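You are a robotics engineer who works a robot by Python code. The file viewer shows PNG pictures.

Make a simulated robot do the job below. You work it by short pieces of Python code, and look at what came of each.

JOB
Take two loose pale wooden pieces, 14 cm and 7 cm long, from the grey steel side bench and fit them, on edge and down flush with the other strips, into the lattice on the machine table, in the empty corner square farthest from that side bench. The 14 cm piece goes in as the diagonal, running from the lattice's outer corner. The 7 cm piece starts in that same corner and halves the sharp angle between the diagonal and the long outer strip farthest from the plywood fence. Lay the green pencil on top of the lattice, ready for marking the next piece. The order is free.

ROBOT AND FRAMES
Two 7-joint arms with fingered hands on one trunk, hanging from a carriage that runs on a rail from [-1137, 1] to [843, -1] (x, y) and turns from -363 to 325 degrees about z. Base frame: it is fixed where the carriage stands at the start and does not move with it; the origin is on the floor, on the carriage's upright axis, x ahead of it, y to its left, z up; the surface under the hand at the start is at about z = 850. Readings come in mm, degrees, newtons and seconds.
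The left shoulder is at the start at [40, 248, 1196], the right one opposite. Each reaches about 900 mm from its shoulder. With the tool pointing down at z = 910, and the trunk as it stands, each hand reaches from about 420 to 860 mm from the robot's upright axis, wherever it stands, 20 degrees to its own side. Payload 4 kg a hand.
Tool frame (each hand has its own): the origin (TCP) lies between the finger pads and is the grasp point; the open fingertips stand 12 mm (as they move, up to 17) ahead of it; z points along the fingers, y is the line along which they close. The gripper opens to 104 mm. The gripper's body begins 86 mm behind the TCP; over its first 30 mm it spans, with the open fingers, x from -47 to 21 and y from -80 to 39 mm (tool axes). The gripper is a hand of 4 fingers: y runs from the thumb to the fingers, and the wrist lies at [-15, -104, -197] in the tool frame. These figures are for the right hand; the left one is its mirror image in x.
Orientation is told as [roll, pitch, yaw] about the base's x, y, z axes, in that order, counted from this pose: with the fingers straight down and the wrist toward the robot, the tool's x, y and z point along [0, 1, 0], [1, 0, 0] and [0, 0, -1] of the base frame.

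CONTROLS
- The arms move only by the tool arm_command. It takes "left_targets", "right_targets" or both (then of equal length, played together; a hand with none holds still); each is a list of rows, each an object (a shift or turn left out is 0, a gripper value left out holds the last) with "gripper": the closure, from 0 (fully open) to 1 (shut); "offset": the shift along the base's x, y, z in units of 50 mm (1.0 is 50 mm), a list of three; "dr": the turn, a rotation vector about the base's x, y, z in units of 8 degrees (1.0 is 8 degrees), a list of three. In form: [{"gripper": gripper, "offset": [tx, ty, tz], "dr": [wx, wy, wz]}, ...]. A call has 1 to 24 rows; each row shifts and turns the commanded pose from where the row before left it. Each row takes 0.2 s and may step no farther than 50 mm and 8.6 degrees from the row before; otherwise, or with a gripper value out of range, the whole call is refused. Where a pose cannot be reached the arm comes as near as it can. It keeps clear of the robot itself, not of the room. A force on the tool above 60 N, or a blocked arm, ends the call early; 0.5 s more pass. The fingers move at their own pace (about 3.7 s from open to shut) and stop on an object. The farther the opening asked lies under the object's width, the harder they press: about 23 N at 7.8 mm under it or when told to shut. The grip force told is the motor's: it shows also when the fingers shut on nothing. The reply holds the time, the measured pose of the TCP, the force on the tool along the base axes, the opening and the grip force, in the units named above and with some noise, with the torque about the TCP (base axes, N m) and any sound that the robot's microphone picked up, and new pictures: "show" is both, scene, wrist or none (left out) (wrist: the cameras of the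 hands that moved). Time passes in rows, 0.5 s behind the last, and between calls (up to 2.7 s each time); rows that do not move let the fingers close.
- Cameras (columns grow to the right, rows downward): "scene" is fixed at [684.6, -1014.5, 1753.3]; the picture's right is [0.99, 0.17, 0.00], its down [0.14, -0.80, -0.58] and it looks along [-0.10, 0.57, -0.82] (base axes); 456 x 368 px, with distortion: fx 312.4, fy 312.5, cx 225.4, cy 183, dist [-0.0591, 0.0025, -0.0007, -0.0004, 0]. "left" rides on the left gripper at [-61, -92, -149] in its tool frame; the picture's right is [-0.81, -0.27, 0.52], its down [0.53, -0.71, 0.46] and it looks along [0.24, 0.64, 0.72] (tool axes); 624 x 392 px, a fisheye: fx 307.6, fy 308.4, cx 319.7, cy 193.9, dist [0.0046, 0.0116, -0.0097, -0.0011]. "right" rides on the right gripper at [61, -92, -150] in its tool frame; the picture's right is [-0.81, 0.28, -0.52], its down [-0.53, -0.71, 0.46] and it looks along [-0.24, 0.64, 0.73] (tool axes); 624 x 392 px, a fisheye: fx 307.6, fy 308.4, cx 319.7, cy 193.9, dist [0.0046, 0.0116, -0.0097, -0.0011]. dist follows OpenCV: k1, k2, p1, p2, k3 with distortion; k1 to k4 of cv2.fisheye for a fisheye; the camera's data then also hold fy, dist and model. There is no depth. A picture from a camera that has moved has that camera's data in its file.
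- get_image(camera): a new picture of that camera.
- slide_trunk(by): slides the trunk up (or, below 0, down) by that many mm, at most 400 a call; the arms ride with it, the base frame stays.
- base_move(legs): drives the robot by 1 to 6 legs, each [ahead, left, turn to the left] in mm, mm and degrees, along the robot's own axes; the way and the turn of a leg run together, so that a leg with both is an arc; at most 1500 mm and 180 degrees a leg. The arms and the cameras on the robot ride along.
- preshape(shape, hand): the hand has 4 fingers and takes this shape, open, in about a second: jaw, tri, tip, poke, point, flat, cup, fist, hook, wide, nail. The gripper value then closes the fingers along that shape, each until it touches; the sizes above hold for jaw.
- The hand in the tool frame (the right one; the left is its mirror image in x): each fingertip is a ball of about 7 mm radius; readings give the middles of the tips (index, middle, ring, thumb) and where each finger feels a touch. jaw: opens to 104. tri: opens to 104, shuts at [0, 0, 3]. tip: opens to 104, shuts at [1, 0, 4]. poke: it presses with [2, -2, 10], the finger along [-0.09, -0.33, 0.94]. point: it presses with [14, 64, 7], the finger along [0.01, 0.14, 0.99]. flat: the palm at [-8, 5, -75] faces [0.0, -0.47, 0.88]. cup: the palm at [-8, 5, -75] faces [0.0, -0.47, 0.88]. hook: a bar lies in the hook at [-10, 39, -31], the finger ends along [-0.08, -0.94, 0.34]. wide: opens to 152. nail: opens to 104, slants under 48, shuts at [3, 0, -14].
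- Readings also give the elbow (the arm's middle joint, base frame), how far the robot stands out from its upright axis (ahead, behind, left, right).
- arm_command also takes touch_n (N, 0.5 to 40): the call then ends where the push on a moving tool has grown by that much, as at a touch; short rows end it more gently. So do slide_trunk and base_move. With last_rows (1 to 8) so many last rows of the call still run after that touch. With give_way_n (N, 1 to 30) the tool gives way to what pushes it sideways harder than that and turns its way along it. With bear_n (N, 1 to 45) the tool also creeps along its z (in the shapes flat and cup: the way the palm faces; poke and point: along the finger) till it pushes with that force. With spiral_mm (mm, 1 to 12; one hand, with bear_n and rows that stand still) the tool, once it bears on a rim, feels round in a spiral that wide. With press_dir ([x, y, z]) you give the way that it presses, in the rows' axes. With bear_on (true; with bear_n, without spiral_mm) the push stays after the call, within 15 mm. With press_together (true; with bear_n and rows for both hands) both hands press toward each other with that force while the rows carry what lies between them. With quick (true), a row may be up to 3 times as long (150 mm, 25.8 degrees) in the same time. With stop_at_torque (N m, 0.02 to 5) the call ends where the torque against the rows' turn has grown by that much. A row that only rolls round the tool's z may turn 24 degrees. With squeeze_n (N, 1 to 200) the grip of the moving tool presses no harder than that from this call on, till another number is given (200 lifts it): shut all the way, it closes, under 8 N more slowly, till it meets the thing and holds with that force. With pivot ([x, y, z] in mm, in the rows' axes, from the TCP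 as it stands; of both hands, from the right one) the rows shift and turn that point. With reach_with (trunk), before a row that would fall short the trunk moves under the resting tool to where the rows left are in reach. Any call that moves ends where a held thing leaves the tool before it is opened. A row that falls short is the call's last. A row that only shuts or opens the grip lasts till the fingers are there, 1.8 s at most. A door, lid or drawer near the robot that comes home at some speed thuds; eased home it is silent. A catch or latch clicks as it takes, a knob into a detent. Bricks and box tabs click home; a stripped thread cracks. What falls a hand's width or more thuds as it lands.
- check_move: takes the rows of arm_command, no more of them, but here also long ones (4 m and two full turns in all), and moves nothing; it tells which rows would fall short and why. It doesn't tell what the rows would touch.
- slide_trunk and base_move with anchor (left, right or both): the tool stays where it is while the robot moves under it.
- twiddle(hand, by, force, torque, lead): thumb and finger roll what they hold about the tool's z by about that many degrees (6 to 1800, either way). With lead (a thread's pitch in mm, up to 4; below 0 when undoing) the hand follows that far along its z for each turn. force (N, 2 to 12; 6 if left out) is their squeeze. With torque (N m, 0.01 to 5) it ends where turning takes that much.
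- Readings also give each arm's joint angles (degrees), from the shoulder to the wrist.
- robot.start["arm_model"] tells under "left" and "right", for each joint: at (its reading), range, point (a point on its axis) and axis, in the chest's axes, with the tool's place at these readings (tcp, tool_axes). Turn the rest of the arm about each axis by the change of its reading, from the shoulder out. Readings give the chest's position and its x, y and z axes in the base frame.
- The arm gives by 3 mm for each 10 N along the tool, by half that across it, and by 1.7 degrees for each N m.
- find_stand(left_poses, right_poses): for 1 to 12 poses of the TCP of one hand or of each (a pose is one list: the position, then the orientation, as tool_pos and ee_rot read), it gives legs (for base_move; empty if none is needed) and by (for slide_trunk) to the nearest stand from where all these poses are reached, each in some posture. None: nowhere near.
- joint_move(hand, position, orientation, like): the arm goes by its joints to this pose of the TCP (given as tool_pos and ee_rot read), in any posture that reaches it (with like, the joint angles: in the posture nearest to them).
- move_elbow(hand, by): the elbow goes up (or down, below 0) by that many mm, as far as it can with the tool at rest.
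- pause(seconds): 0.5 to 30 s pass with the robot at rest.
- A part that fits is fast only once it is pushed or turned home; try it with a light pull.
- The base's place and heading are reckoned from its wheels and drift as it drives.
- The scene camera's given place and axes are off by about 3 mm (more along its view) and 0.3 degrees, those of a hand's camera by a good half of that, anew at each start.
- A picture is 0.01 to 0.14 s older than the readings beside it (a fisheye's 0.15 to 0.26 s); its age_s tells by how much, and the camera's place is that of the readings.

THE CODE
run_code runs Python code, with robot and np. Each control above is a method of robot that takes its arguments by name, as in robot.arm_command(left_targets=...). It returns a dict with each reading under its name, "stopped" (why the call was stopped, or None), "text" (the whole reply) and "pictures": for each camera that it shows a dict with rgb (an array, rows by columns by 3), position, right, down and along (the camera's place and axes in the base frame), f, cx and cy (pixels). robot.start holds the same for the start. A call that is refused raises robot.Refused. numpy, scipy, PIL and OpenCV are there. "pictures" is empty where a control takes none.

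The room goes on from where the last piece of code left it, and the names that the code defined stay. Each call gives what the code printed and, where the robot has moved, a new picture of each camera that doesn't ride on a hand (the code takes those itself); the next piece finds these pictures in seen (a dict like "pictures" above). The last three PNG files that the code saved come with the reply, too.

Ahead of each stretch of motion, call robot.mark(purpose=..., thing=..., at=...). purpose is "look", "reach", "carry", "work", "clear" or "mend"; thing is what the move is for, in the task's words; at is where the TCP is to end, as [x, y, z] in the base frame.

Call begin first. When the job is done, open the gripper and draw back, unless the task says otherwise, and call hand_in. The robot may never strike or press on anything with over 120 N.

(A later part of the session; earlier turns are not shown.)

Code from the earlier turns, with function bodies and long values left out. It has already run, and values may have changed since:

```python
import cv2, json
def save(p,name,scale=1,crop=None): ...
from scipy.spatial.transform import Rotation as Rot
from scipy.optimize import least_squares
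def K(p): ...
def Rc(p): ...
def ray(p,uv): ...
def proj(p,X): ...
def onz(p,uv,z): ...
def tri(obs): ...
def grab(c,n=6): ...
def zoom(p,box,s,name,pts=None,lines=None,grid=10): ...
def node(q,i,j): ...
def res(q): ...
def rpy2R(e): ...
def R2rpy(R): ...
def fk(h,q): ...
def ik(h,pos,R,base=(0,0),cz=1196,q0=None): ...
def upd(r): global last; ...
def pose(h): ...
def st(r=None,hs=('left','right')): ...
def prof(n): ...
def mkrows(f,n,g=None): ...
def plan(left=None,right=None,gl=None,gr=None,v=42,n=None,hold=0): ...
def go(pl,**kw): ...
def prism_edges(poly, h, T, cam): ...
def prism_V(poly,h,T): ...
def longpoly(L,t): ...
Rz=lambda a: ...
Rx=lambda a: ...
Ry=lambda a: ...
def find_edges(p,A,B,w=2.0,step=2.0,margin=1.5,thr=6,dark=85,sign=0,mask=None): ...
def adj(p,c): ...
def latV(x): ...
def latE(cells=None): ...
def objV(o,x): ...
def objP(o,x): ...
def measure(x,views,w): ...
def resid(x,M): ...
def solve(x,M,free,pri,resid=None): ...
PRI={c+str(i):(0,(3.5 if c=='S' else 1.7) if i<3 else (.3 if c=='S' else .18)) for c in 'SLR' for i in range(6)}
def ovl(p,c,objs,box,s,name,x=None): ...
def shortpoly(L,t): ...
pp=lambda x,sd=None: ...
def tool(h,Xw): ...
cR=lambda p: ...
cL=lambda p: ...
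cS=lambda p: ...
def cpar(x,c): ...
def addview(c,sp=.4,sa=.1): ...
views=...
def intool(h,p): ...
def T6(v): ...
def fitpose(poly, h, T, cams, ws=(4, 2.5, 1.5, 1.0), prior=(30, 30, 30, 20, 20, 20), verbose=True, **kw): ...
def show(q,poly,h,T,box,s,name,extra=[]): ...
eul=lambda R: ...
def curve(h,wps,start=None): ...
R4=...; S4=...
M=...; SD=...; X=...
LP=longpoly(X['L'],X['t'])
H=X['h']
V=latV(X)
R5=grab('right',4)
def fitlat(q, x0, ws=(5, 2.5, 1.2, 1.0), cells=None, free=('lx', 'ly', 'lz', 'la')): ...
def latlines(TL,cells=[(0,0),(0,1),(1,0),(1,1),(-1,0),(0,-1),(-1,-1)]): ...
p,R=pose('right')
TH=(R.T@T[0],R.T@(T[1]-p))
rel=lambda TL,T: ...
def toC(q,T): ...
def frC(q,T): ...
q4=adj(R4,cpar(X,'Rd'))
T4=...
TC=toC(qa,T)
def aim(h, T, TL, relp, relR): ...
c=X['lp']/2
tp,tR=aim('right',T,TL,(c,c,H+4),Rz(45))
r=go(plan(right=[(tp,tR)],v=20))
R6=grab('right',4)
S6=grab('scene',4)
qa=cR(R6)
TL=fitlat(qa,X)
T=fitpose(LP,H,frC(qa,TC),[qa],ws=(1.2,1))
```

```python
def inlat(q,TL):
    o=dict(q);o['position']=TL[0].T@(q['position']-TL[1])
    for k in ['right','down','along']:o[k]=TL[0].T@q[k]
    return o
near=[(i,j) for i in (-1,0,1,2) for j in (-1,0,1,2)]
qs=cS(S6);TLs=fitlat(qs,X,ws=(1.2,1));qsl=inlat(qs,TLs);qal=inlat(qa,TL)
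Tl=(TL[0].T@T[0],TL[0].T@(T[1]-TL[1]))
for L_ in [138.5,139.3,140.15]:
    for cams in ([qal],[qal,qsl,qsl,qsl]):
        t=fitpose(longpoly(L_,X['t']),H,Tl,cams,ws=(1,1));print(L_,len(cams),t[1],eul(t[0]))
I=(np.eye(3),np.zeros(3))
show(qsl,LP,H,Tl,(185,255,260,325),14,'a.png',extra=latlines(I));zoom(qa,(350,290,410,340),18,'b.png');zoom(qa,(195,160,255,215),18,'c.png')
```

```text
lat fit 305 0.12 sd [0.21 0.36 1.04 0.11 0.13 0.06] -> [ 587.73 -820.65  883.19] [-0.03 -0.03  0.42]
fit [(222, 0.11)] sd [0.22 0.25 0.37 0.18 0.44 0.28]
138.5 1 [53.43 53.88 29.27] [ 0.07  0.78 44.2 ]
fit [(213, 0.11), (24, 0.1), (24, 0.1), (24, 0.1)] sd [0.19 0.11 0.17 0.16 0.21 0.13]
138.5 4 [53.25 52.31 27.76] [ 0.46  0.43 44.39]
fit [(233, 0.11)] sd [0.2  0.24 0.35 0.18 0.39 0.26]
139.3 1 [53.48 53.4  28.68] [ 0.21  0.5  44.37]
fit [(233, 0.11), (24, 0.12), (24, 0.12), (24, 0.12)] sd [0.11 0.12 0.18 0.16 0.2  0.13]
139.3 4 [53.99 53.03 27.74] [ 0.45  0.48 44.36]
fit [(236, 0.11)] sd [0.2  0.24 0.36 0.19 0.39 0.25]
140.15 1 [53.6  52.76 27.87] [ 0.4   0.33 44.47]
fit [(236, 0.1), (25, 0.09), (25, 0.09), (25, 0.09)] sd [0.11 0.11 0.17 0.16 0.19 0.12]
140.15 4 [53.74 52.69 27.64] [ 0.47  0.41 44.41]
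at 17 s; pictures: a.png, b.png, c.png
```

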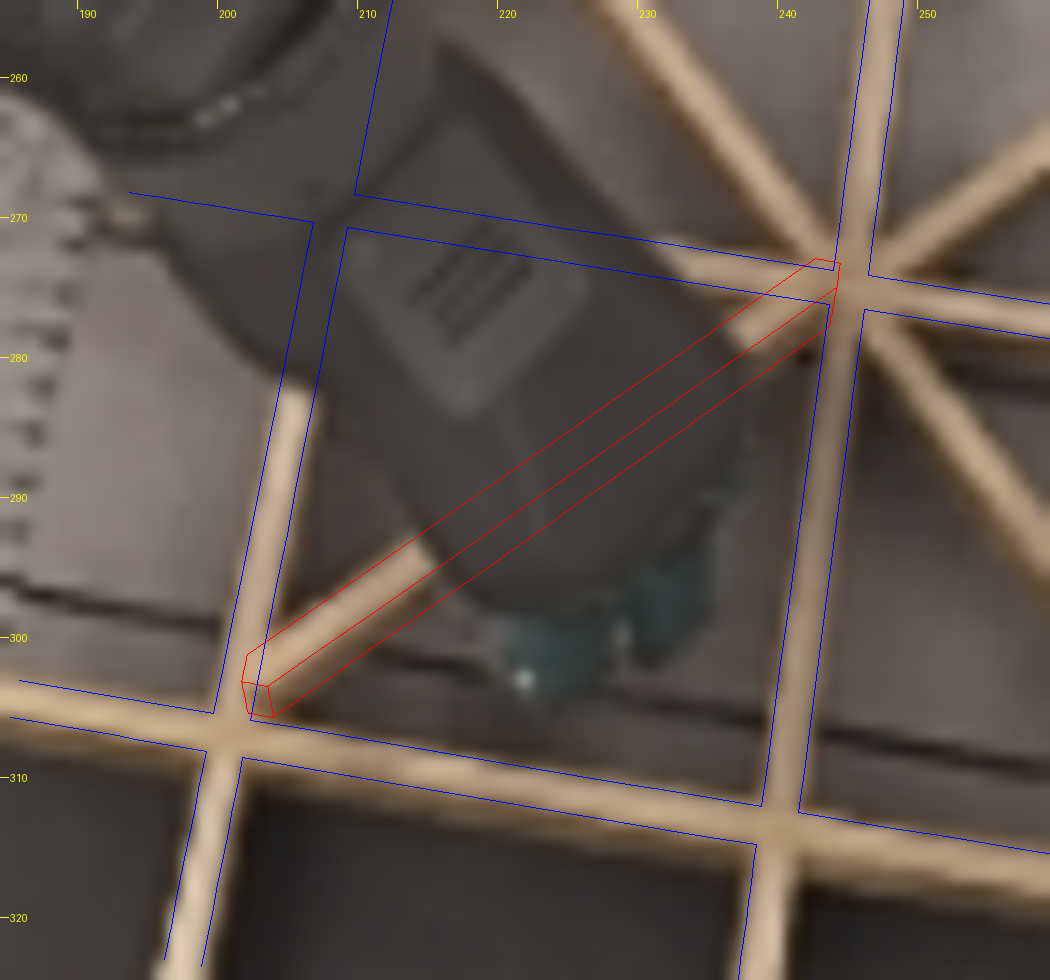

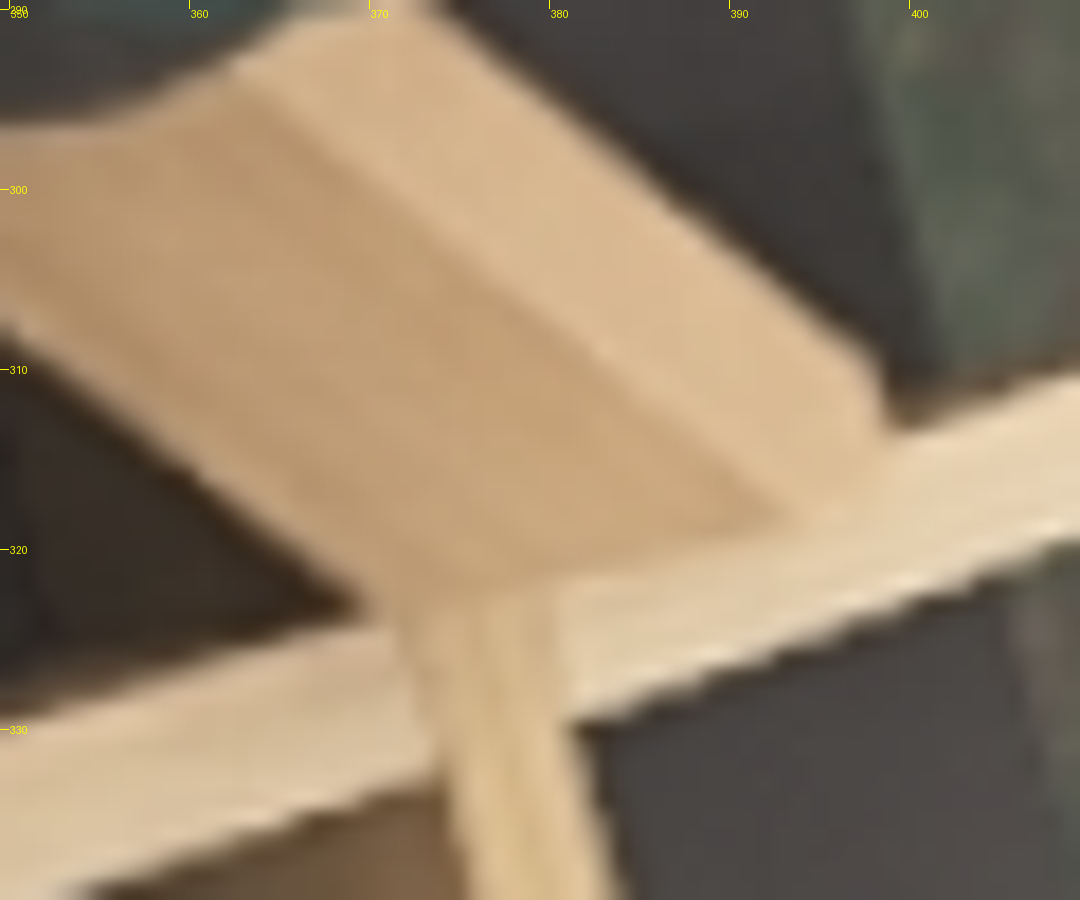

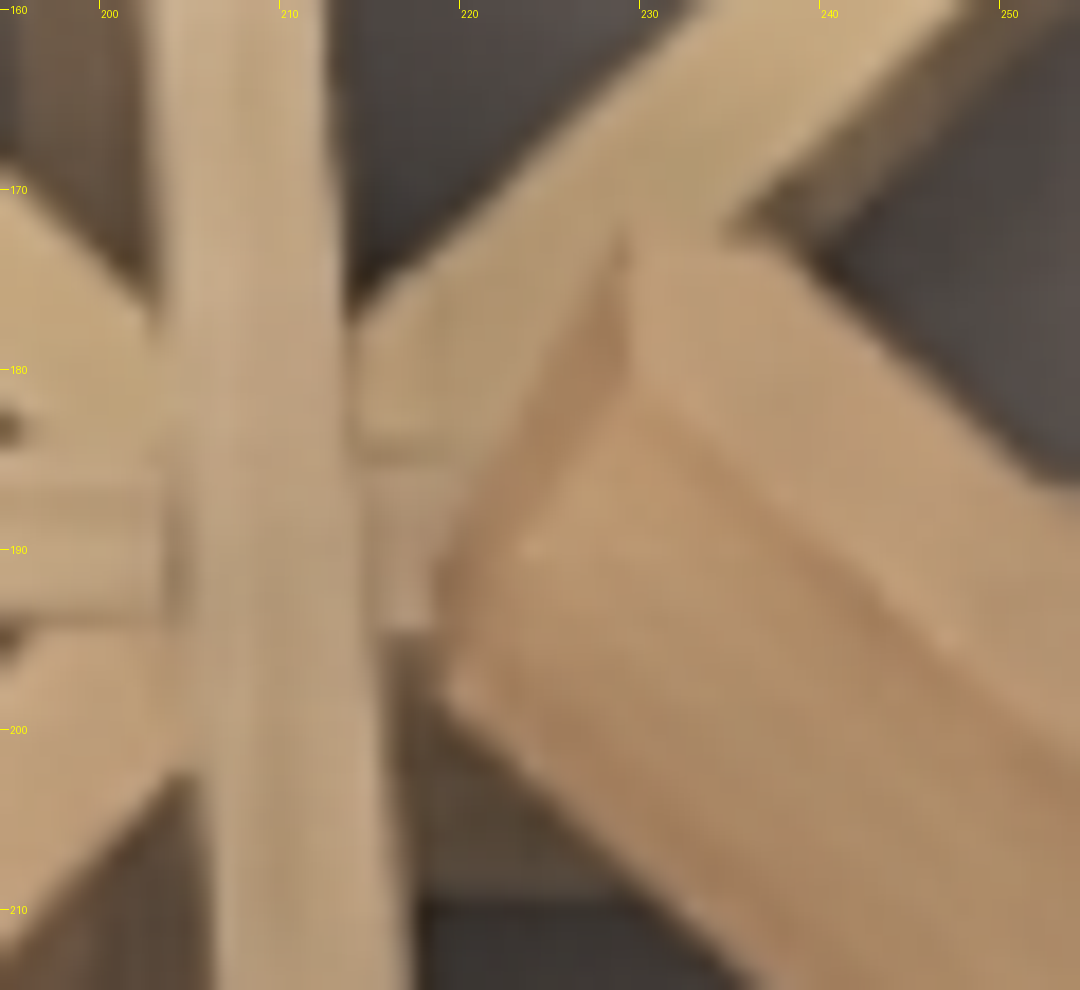

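```python
def measure_long(name='a.png',scene=True):
    global TL,TC,T,Tl,qa,qal
    qa=cR(grab('right',4));y=dict(X);y['T']=TL;TL=fitlat(qa,y,ws=(4,2,1.2,1));qal=inlat(qa,TL);cams=[qal]
    if scene:
        qs=cS(grab('scene',4));qsl=inlat(qs,fitlat(qs,X,ws=(2,1.2,1)));cams+=[qsl]*2
    Tl=fitpose(LP,H,frC(qal,TC),cams,ws=(2,1.2,1));TC=toC(qal,Tl);T=frC(qa,TC);print('rel',Tl[1],eul(Tl[0]))
    print('bottom tips',prism_V(LP,H,Tl)[[6,9]].tolist(),'corners',X['lp']-X['lt']/2,X['lt']/2)
    show(qal,LP,H,Tl,(180,140,420,340),5,name,extra=latlines(I));zoom(qal,(180,140,420,340),5,'b.png')
LP=longpoly(139.8,X['t'])
Tl=T6([53.75,52.8,27.8,.45,.42,44.42]);T=(TL[0]@Tl[0],TL[1]+TL[0]@Tl[1]);TC=toC(qa,T)
tp,tR=aim('right',T,TL,(c,c,H+1.3),Rz(45))
r=go(plan(right=[(tp,tR)],n=2));measure_long()
```

```text
t 17.5 stopped None base [147.7, -1.5, 0.1] chest [150.3, -0.5, 1194.8]
  right tool_pos=[642.4, -767.7, 899.2] ee_rot=[-0.4, -0.1, -33.7] contact_force=[-0.6, -0.3, -0.1] torque=[0.01, 0.01, 0.0] width=0.1 grasp_force=14.2 joint angles=[33.1, 84.7, -43.4, 65.9, 78.4, -43.2, 18.6] elbow=[237.2, -570.9, 1164.9]
  > right_touch: [[5.9, 4.1, 4.6], [-10.2, -0.3, 3.9], [-27.1, -3.5, -0.1], [-1.0, -5.0, 3.2]]
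lat fit 1072 0.15 sd [0.03 0.03 0.06 0.02 0.02 0.01] -> [ 587.14 -820.81  881.69] [ 0.03 -0.11  0.43]
lat fit 305 0.11 sd [0.21 0.36 1.03 0.11 0.13 0.06] -> [ 587.76 -820.62  883.08] [-0.02 -0.02  0.42]
fit [(219, 0.1), (24, 0.13), (24, 0.13)] sd [0.14 0.13 0.19 0.17 0.23 0.15]
rel [53.5  53.09 25.11] [-0.3   0.35 44.92]
bottom tips [[102.97822608354429, 102.25410180926113, 1.159928876428033], [3.9886925941296596, 3.540537546811656, 2.0227673035337723]] corners 102.72706986403115 3.5653812406132093
at 18 s; pictures: scene, a.png, b.png
```

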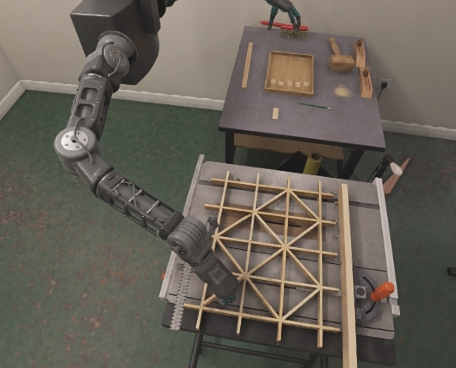

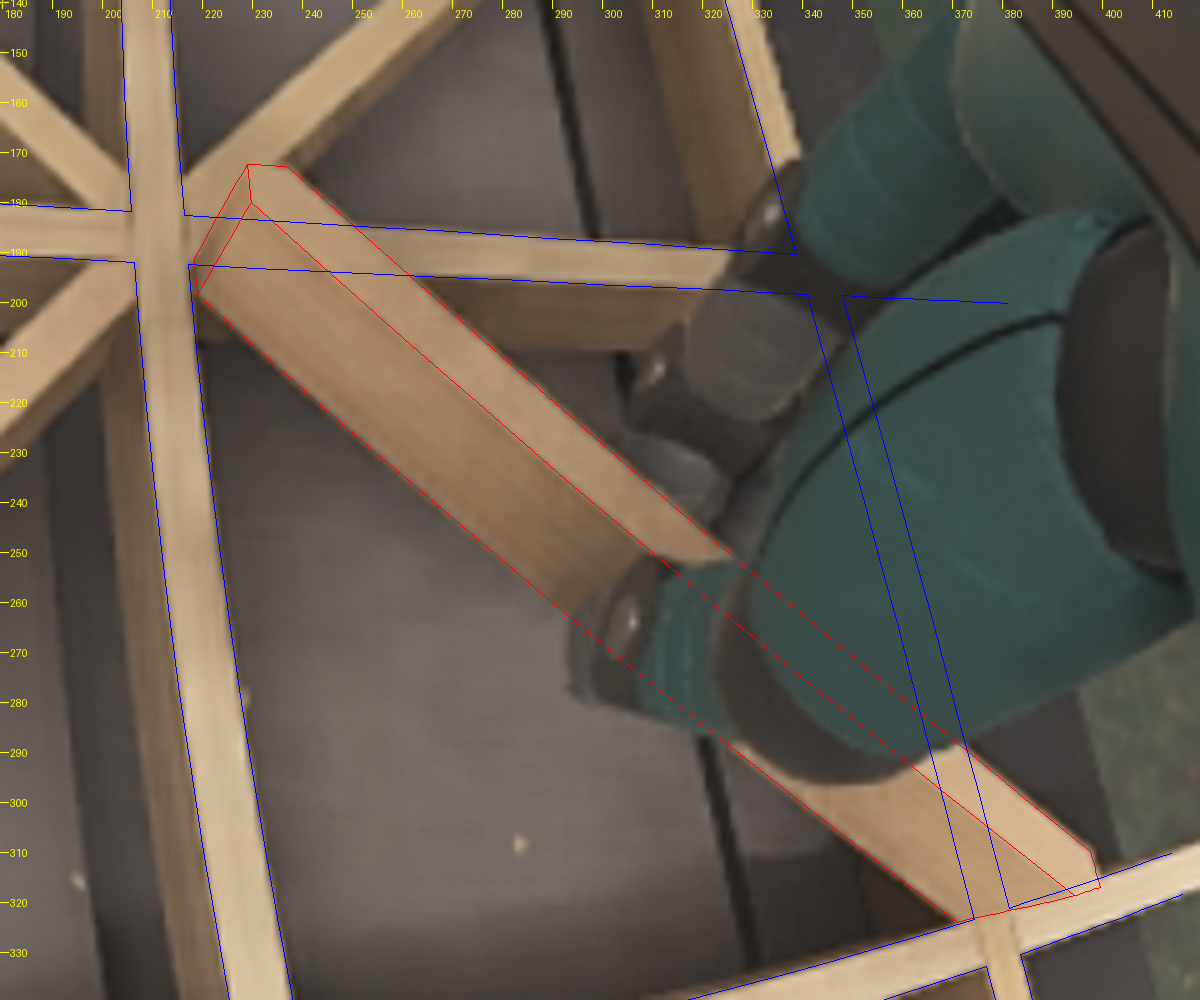

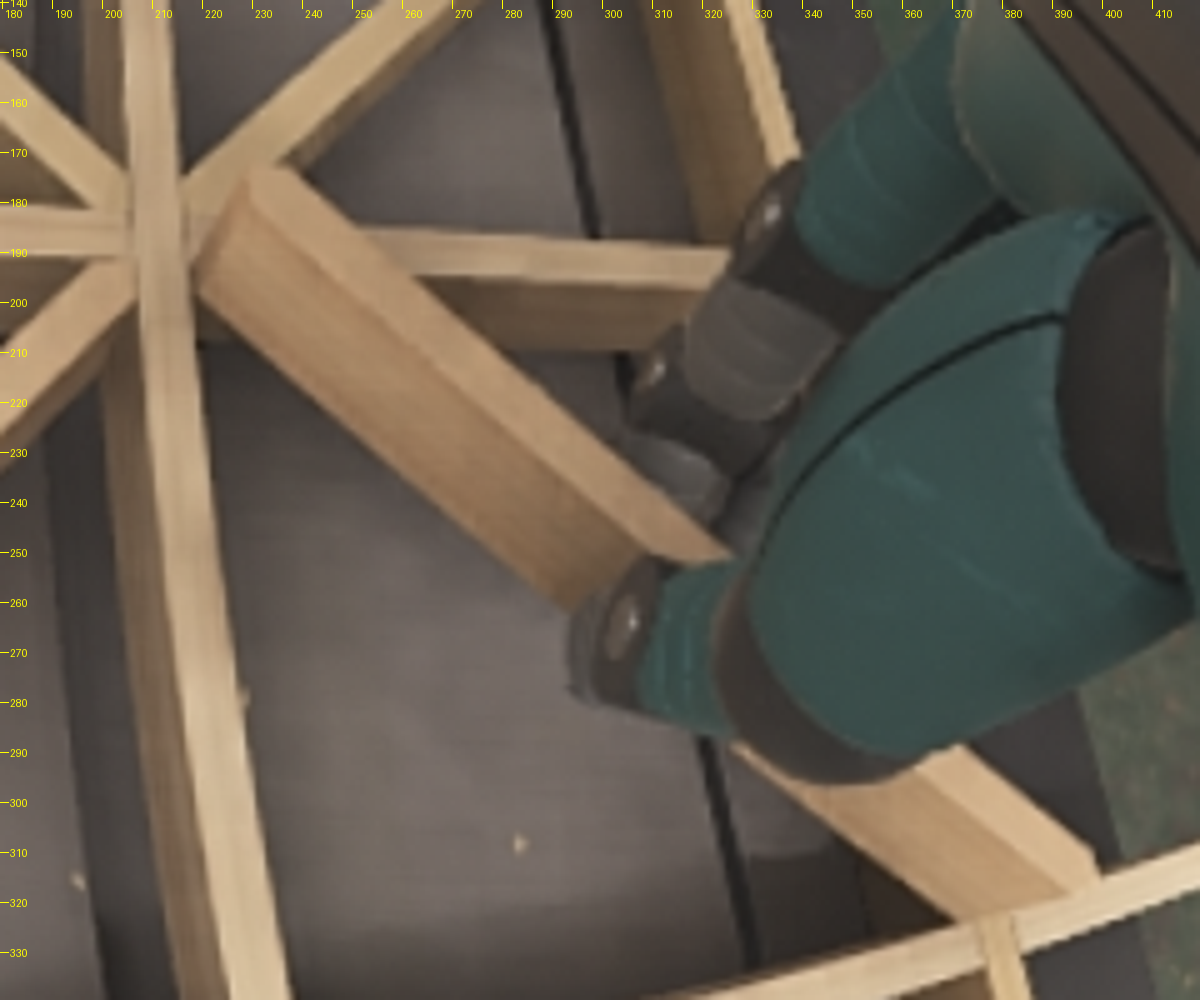

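```python
robot.mark(purpose='work',thing='14 cm wooden piece',at=[642,-767.5,874])
def rowsmm(ds,g=None): return [dict({'offset':(np.array(d,float)/50).tolist()},**({} if g is None else {'gripper':g})) for d in ds]
r=go({'right_targets':rowsmm([(-.33,.25,-.5),(0,0,-1),(0,0,-1.5),(0,0,-1.5),(0,0,-1.5),(0,0,0),(0,0,0)])},touch_n=2.5);measure_long()
```

```text
t 19.1 stopped None base [147.7, -1.5, 0.1] chest [150.4, -0.6, 1194.8]
  right tool_pos=[640.8, -766.2, 893.4] ee_rot=[-0.5, -0.1, -33.7] contact_force=[1.0, 0.2, 1.6] torque=[-0.04, 0.04, 0.02] width=0.1 grasp_force=13.7 joint angles=[32.5, 84.6, -43.8, 66.1, 78.2, -42.4, 19.2] elbow=[237.2, -566.8, 1162.4]
  > left_mean force: [-0.24, 0.03, 0.06]
  > right_mean force: [0.36, -0.3, 0.77]
  > right_touch: [[5.5, 3.1, 3.8], [-10.3, 0.0, 3.2], [-26.1, -3.3, -0.3], [-1.3, -5.3, 3.2]]
lat fit 1079 0.17 sd [0.02 0.03 0.05 0.02 0.02 0.01] -> [ 587.76 -819.99  883.05] [ 0.08 -0.    0.41]
lat fit 302 0.11 sd [0.22 0.37 1.04 0.11 0.13 0.06] -> [ 587.73 -820.59  883.16] [-0.03 -0.03  0.42]
fit [(109, 0.2), (22, 0.09), (22, 0.09)] sd [0.16 0.13 0.21 0.27 0.27 0.17]
rel [53.2  54.91 17.38] [-0.73  4.33 44.41]
bottom tips [[101.93694900636542, 102.22260609303689, -11.351249645430762], [2.3501831327360065, 4.6777874031686295, -0.7907378400498253]] corners 102.72706986403115 3.5653812406132093
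at 19 s; pictures: scene, a.png, b.png
```

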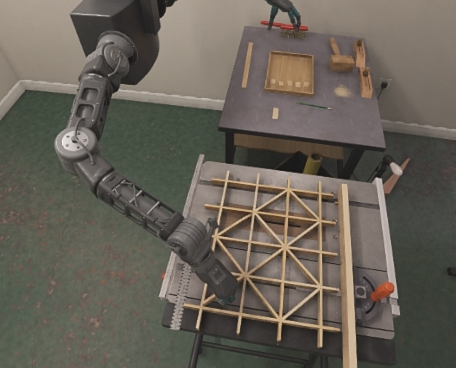

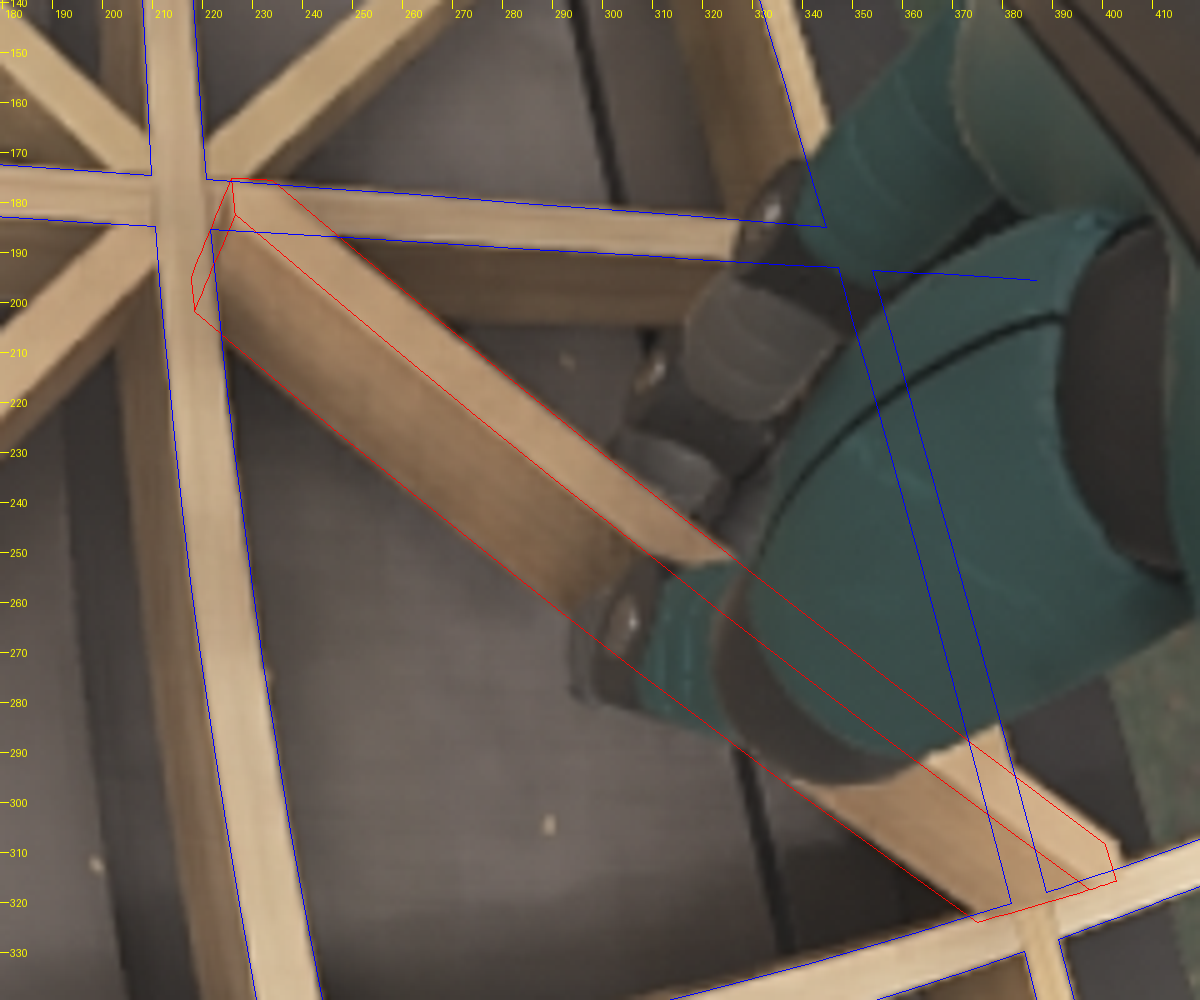

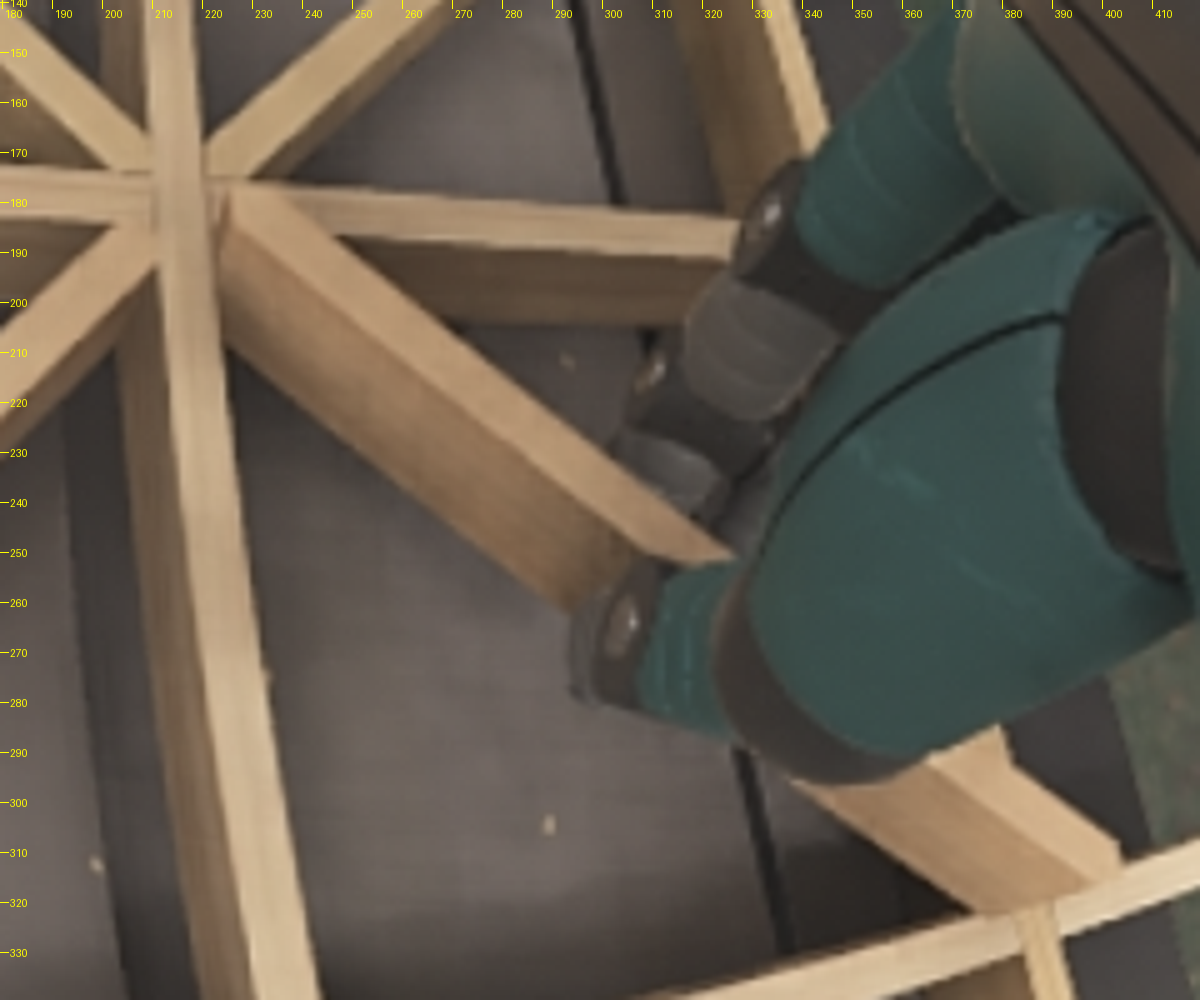

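```python
R7=qa;TL7=TL
q6=cR(R6);y=dict(X);y['T']=TL;q6l=inlat(q6,fitlat(q6,y));TC6=toC(q6l,T6([53.75,52.8,27.8,.45,.42,44.42]))
t=frC(qal,TC6);print('unchanged grip',t[1],eul(t[0]))
qs=cS(grab('scene',6));qsl=inlat(qs,fitlat(qs,X,ws=(2,1.2,1)))
mask=np.zeros((392,624),bool);mask[186:215,:225]=True;qal['mask']=mask
t=T6([53.3,53.6,19,-.4,4,45])
for cams in ([qal],[qal,qsl,qsl]):
    t=fitpose(LP,H,t,cams,ws=(2.5,2,1.5,1,1));print(t[1],eul(t[0]),prism_V(LP,H,t)[[6,9]].round(2).tolist())
Tl=t
show(qal,LP,H,Tl,(335,275,415,340),14,'a.png',extra=latlines(I));show(qal,LP,H,Tl,(200,160,280,225),14,'b.png',extra=latlines(I));show(qsl,LP,H,Tl,(185,255,260,325),14,'c.png',extra=latlines(I))
```

```text
lat fit 1069 0.17 sd [0.03 0.03 0.06 0.02 0.02 0.01] -> [ 586.06 -821.61  881.13] [ 0.03 -0.03  0.46]
unchanged grip [52.64 53.91 17.47] [-0.27  0.39 44.97]
lat fit 301 0.11 sd [0.22 0.37 1.04 0.11 0.13 0.06] -> [ 587.72 -820.58  883.14] [-0.03 -0.03  0.42]
fit [(183, 0.1)] sd [0.33 0.29 0.45 0.22 0.63 0.41]
[53.13 54.97 17.86] [-0.88  5.31 44.64] [[101.36, 102.09, -12.03], [2.31, 4.28, 0.92]]
fit [(185, 0.11), (24, 0.08), (24, 0.08)] sd [0.18 0.12 0.2  0.21 0.24 0.15]
[53.13 54.81 17.7 ] [-0.85  5.3  44.66] [[101.34, 101.95, -12.17], [2.32, 4.11, 0.74]]
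at 19 s; pictures: a.png, b.png, c.png
```

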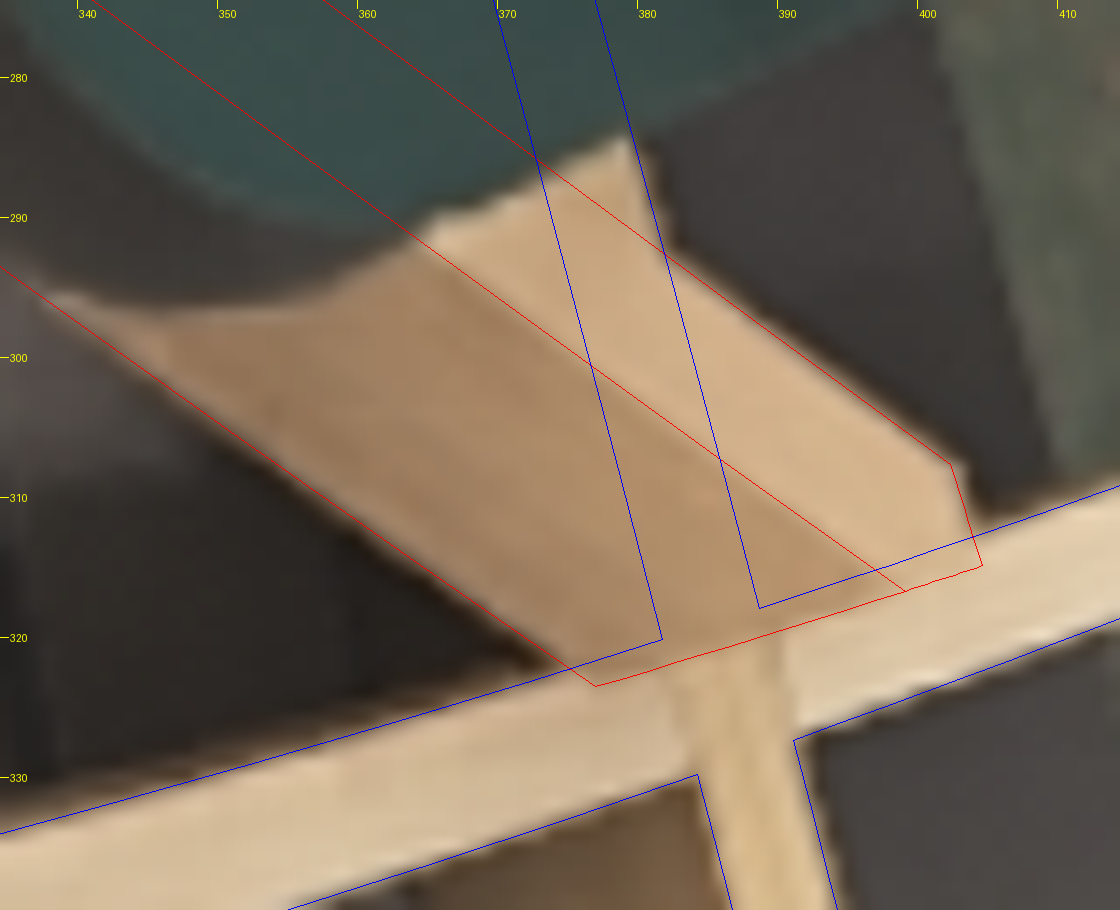

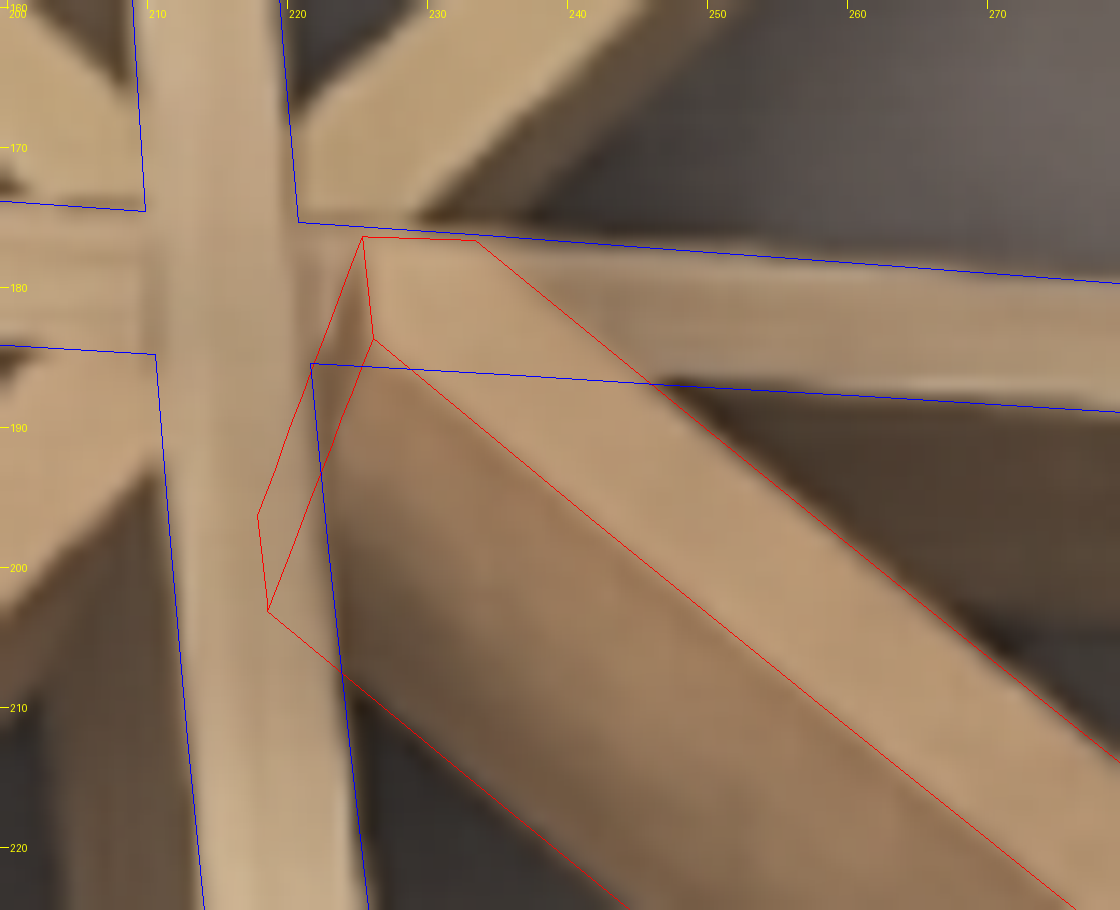

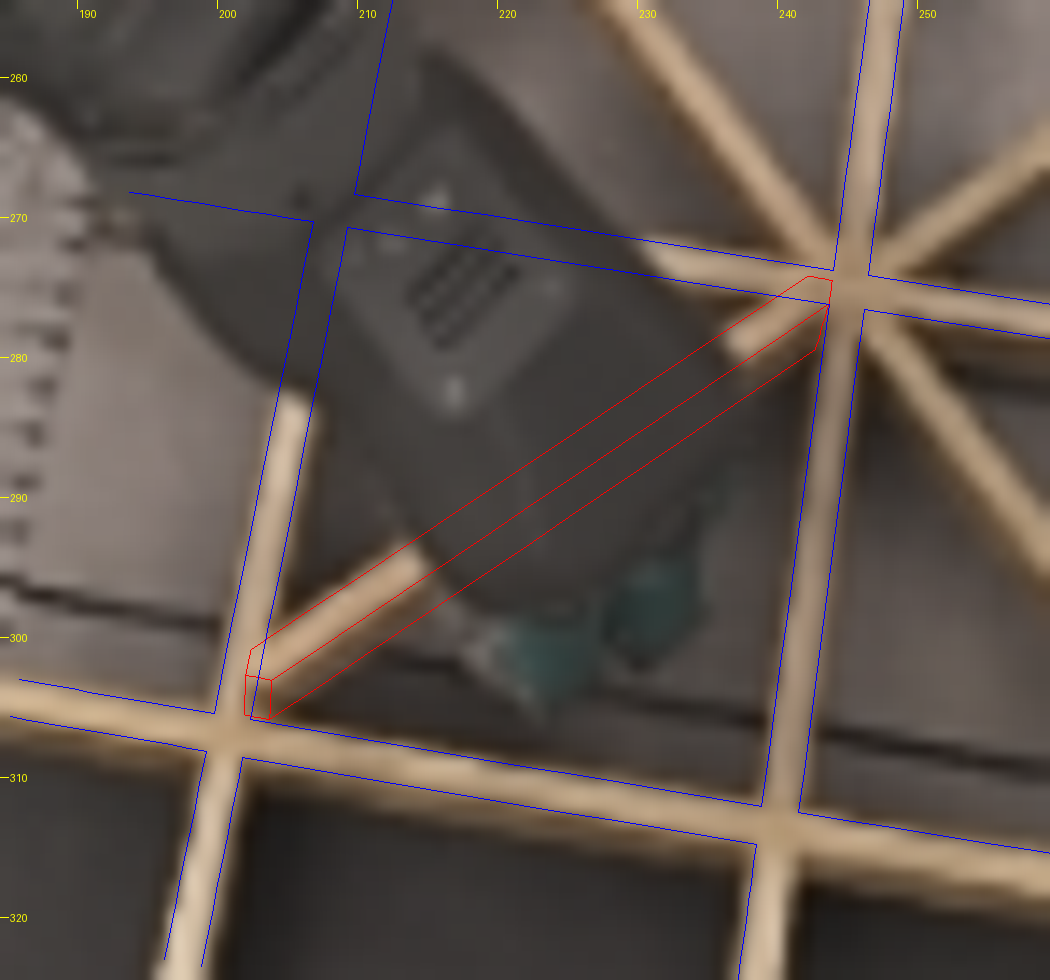

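```python
TC=toC(qal,Tl);T=frC(qa,TC)
def occl_mask(q):
    # pixels covered by the top of the cross strip j=1 near the inner corner, below the corner in the picture
    P,t=X['lp'],X['lt']/2;m=np.zeros(q['rgb'].shape[:2],np.uint8)
    uv=proj(q,[(P+t,P-t-1.5,0),(P+t,P+30,0),(P-40,P+30,0),(P-40,P-t-1.5,0)]);cv2.fillPoly(m,[uv.round().astype(np.int32)],1);return m>0
HIST=[]
def measure_long(ws=(2,1.2,1)):
    global TL,TC,T,Tl,qa,qal,qsl
    qa=cR(grab('right',4));y=dict(X);y['T']=TL;TL=fitlat(qa,y,ws=(4,2,1.2,1));qal=inlat(qa,TL);qal['mask']=occl_mask(qal)
    qs=cS(grab('scene',4));qsl=inlat(qs,fitlat(qs,X,ws=(2,1.2,1)))
    t=frC(qal,TC);print('unchanged grip',t[1],eul(t[0]))
    Tl=fitpose(LP,H,t,[qal,qsl,qsl],ws=ws,prior=(.3,.3,.3,.5,2,1));TC=toC(qal,Tl);T=frC(qa,TC);print('rel',Tl[1],eul(Tl[0]))
    print('bottom tips',prism_V(LP,H,Tl)[[6,9]].round(2).tolist(),'corners 102.73 3.57');HIST.append((qal,qsl,Tl))
    show(qal,LP,H,Tl,(180,140,420,340),5,'a.png',extra=latlines(I));zoom(qal,(180,140,420,340),5,'b.png');zoom(qal,(345,280,415,340),14,'c.png')
robot.mark(purpose='work',thing='14 cm wooden piece',at=[642,-767.5,874])
tp,tR=aim('right',T,TL,(c+.8,c+.75,22.3),Rz(45)@Ry(2));print(tp-pose('right')[0])
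r=go(plan(right=[(tp,tR)],n=4,hold=2));measure_long()
```

```text
[ 1.05 -0.53  4.55]
t 20.4 stopped None base [147.7, -1.5, 0.1] chest [150.4, -0.5, 1194.8]
  right tool_pos=[643.3, -766.3, 897.1] ee_rot=[2.8, 0.1, -33.2] contact_force=[0.3, 0.4, 1.4] torque=[-0.04, 0.02, 0.01] width=0.1 grasp_force=13.9 joint angles=[32.1, 84.8, -43.0, 64.2, 84.7, -41.8, 14.6] elbow=[235.7, -566.3, 1163.6]
  > left_mean force: [0.24, -0.29, -0.31]
  > right_mean force: [0.51, -0.15, 0.68]
  > right_touch: [[5.8, 3.8, 3.8], [-10.4, -0.2, 3.1], [-25.8, -2.9, -0.6], [-0.6, -4.5, 2.8]]
lat fit 1052 0.16 sd [0.03 0.03 0.06 0.02 0.02 0.01] -> [ 587.68 -820.55  882.94] [ 0.03 -0.07  0.44]
lat fit 308 0.11 sd [0.22 0.36 1.03 0.11 0.12 0.06] -> [ 587.73 -820.53  883.07] [-0.04 -0.03  0.41]
unchanged grip [53.17 53.67 21.69] [-0.01  1.94 45.1 ]
fit [(189, 0.11), (25, 0.12), (25, 0.12)] sd [0.14 0.09 0.15 0.2  0.21 0.13]
rel [53.12 53.67 21.64] [-0.14  1.73 44.87]
bottom tips [[102.17, 102.43, -3.98], [3.14, 3.84, 0.24]] corners 102.73 3.57
at 20 s; pictures: scene, a.png, b.png, c.png
```

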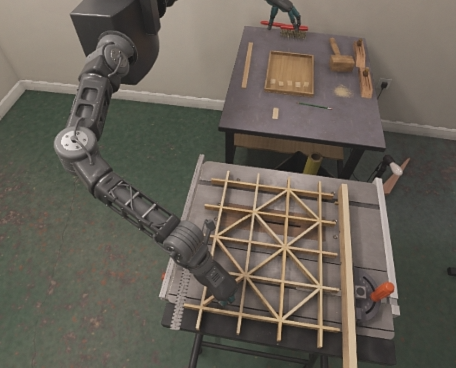

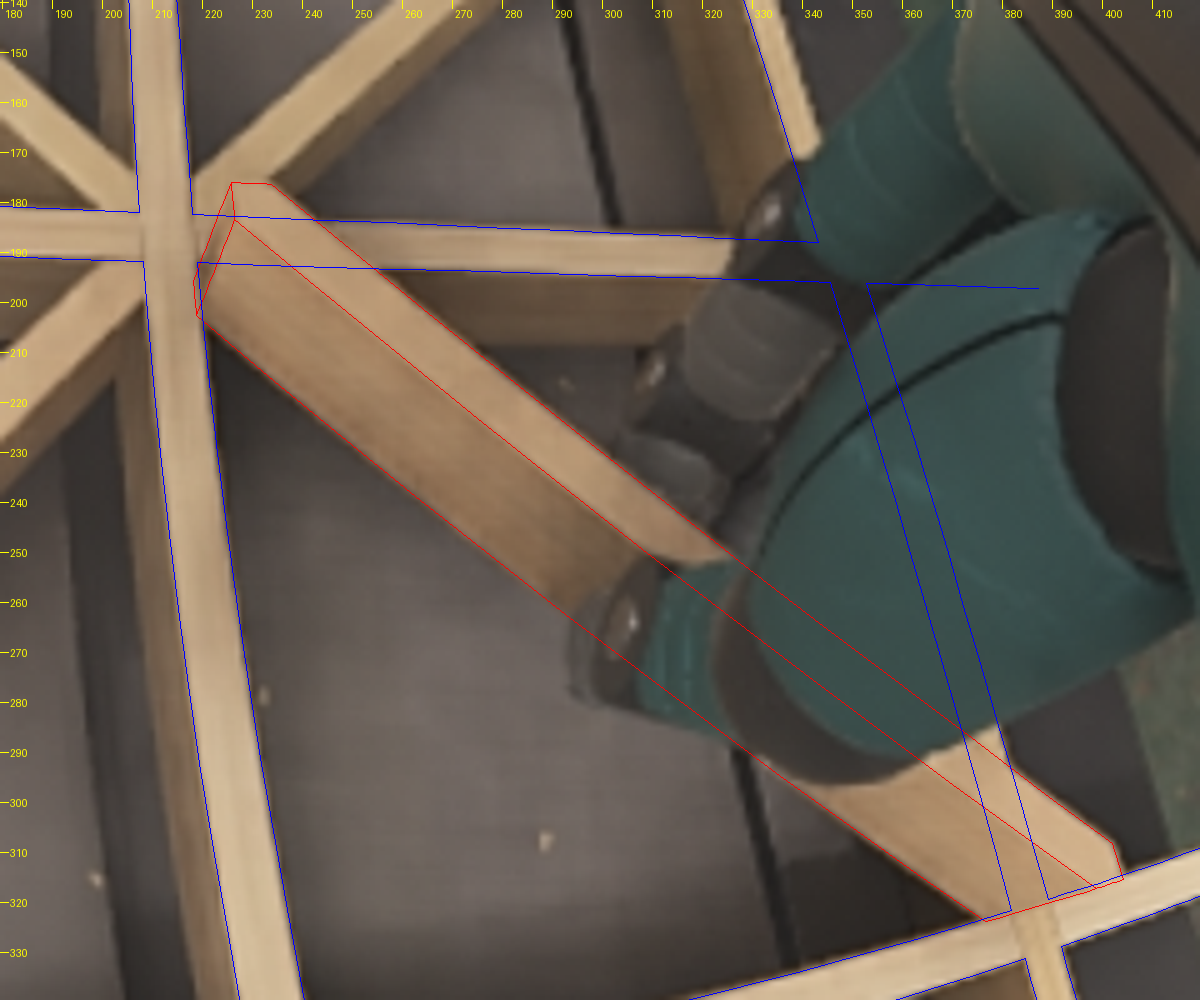

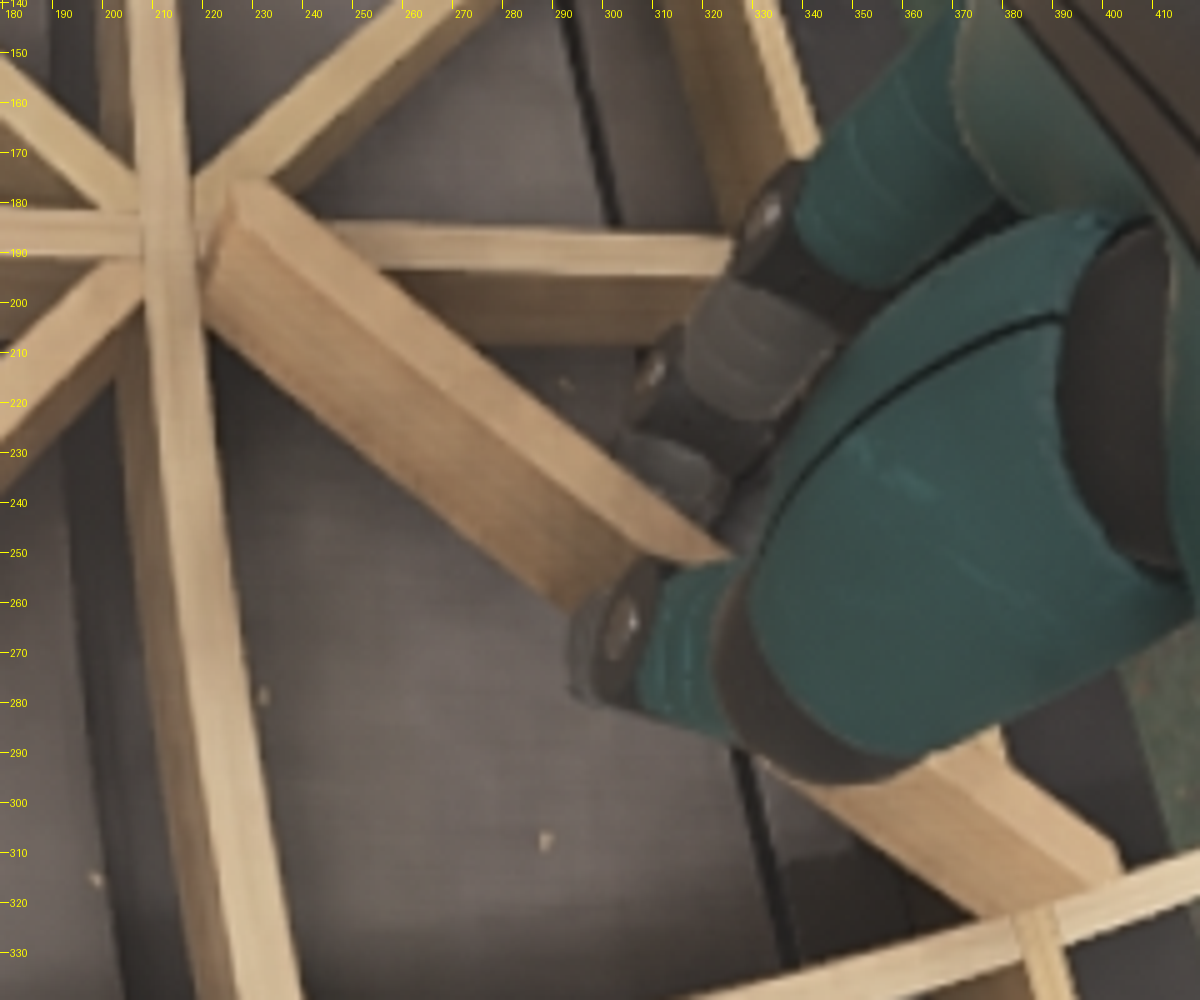

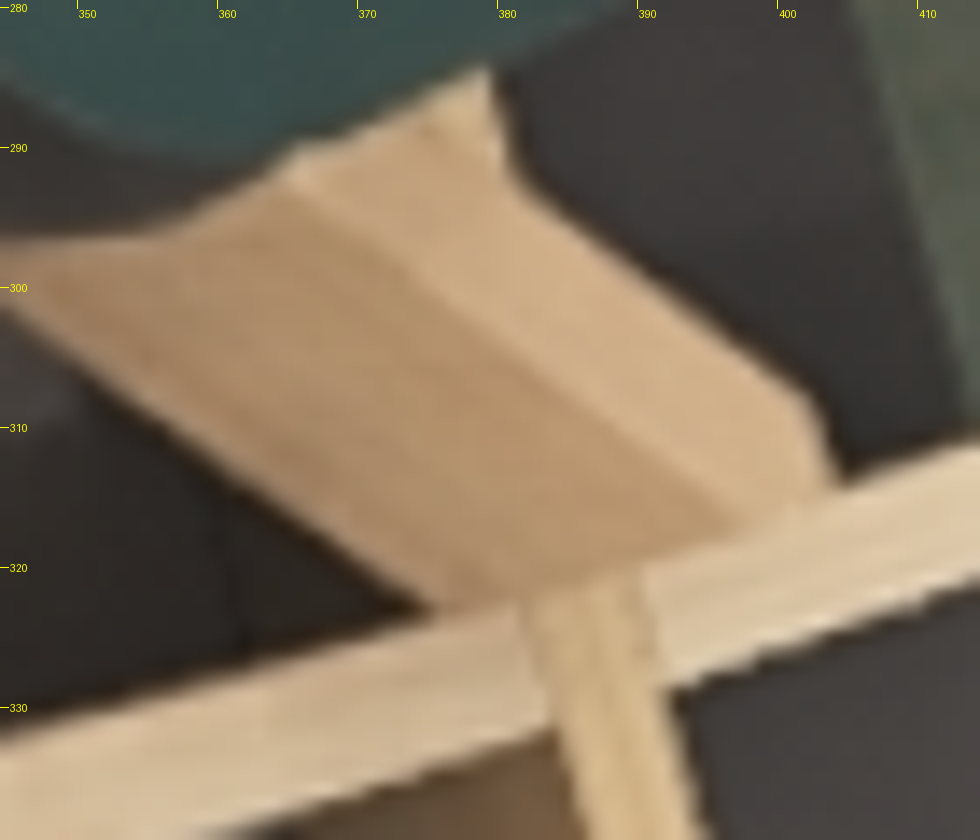

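```python
r=go({'right_targets':rowsmm([(.4,0,0),(.35,0,0),(0,0,0),(0,0,0)])});measure_long()
```

```text
t 21.3 stopped None base [147.7, -1.5, 0.1] chest [150.2, -0.5, 1194.8]
  right tool_pos=[643.1, -767.1, 897.0] ee_rot=[2.8, 0.1, -33.2] contact_force=[0.5, -0.2, 0.3] torque=[-0.04, -0.01, -0.01] width=0.1 grasp_force=14.0 joint angles=[32.3, 84.6, -42.9, 64.0, 84.5, -42.0, 14.6] elbow=[233.8, -567.6, 1163.8]
  > left_mean force: [-0.1, 0.33, -0.53]
  > right_mean force: [-0.3, -0.25, 0.6]
  > right_touch: [[5.5, 3.1, 4.1], [-9.7, -0.4, 2.4], [-25.8, -2.7, 0.0], [-1.0, -5.1, 2.9]]
lat fit 1044 0.15 sd [0.03 0.03 0.06 0.02 0.02 0.01] -> [ 587.58 -820.27  884.7 ] [-0.    0.07  0.46]
lat fit 309 0.11 sd [0.21 0.36 1.03 0.11 0.12 0.06] -> [ 587.9  -820.4   882.59] [ 0.01 -0.02  0.42]
unchanged grip [53.64 53.52 21.9 ] [-0.16  1.68 44.85]
fit [(194, 0.12), (25, 0.13), (25, 0.13)] sd [0.13 0.1  0.15 0.2  0.22 0.14]
rel [53.57 53.55 21.96] [-0.02  1.45 44.75]
bottom tips [[102.78, 102.32, -3.33], [3.53, 3.93, 0.22]] corners 102.73 3.57
at 21 s; pictures: scene, a.png, b.png, c.png
```

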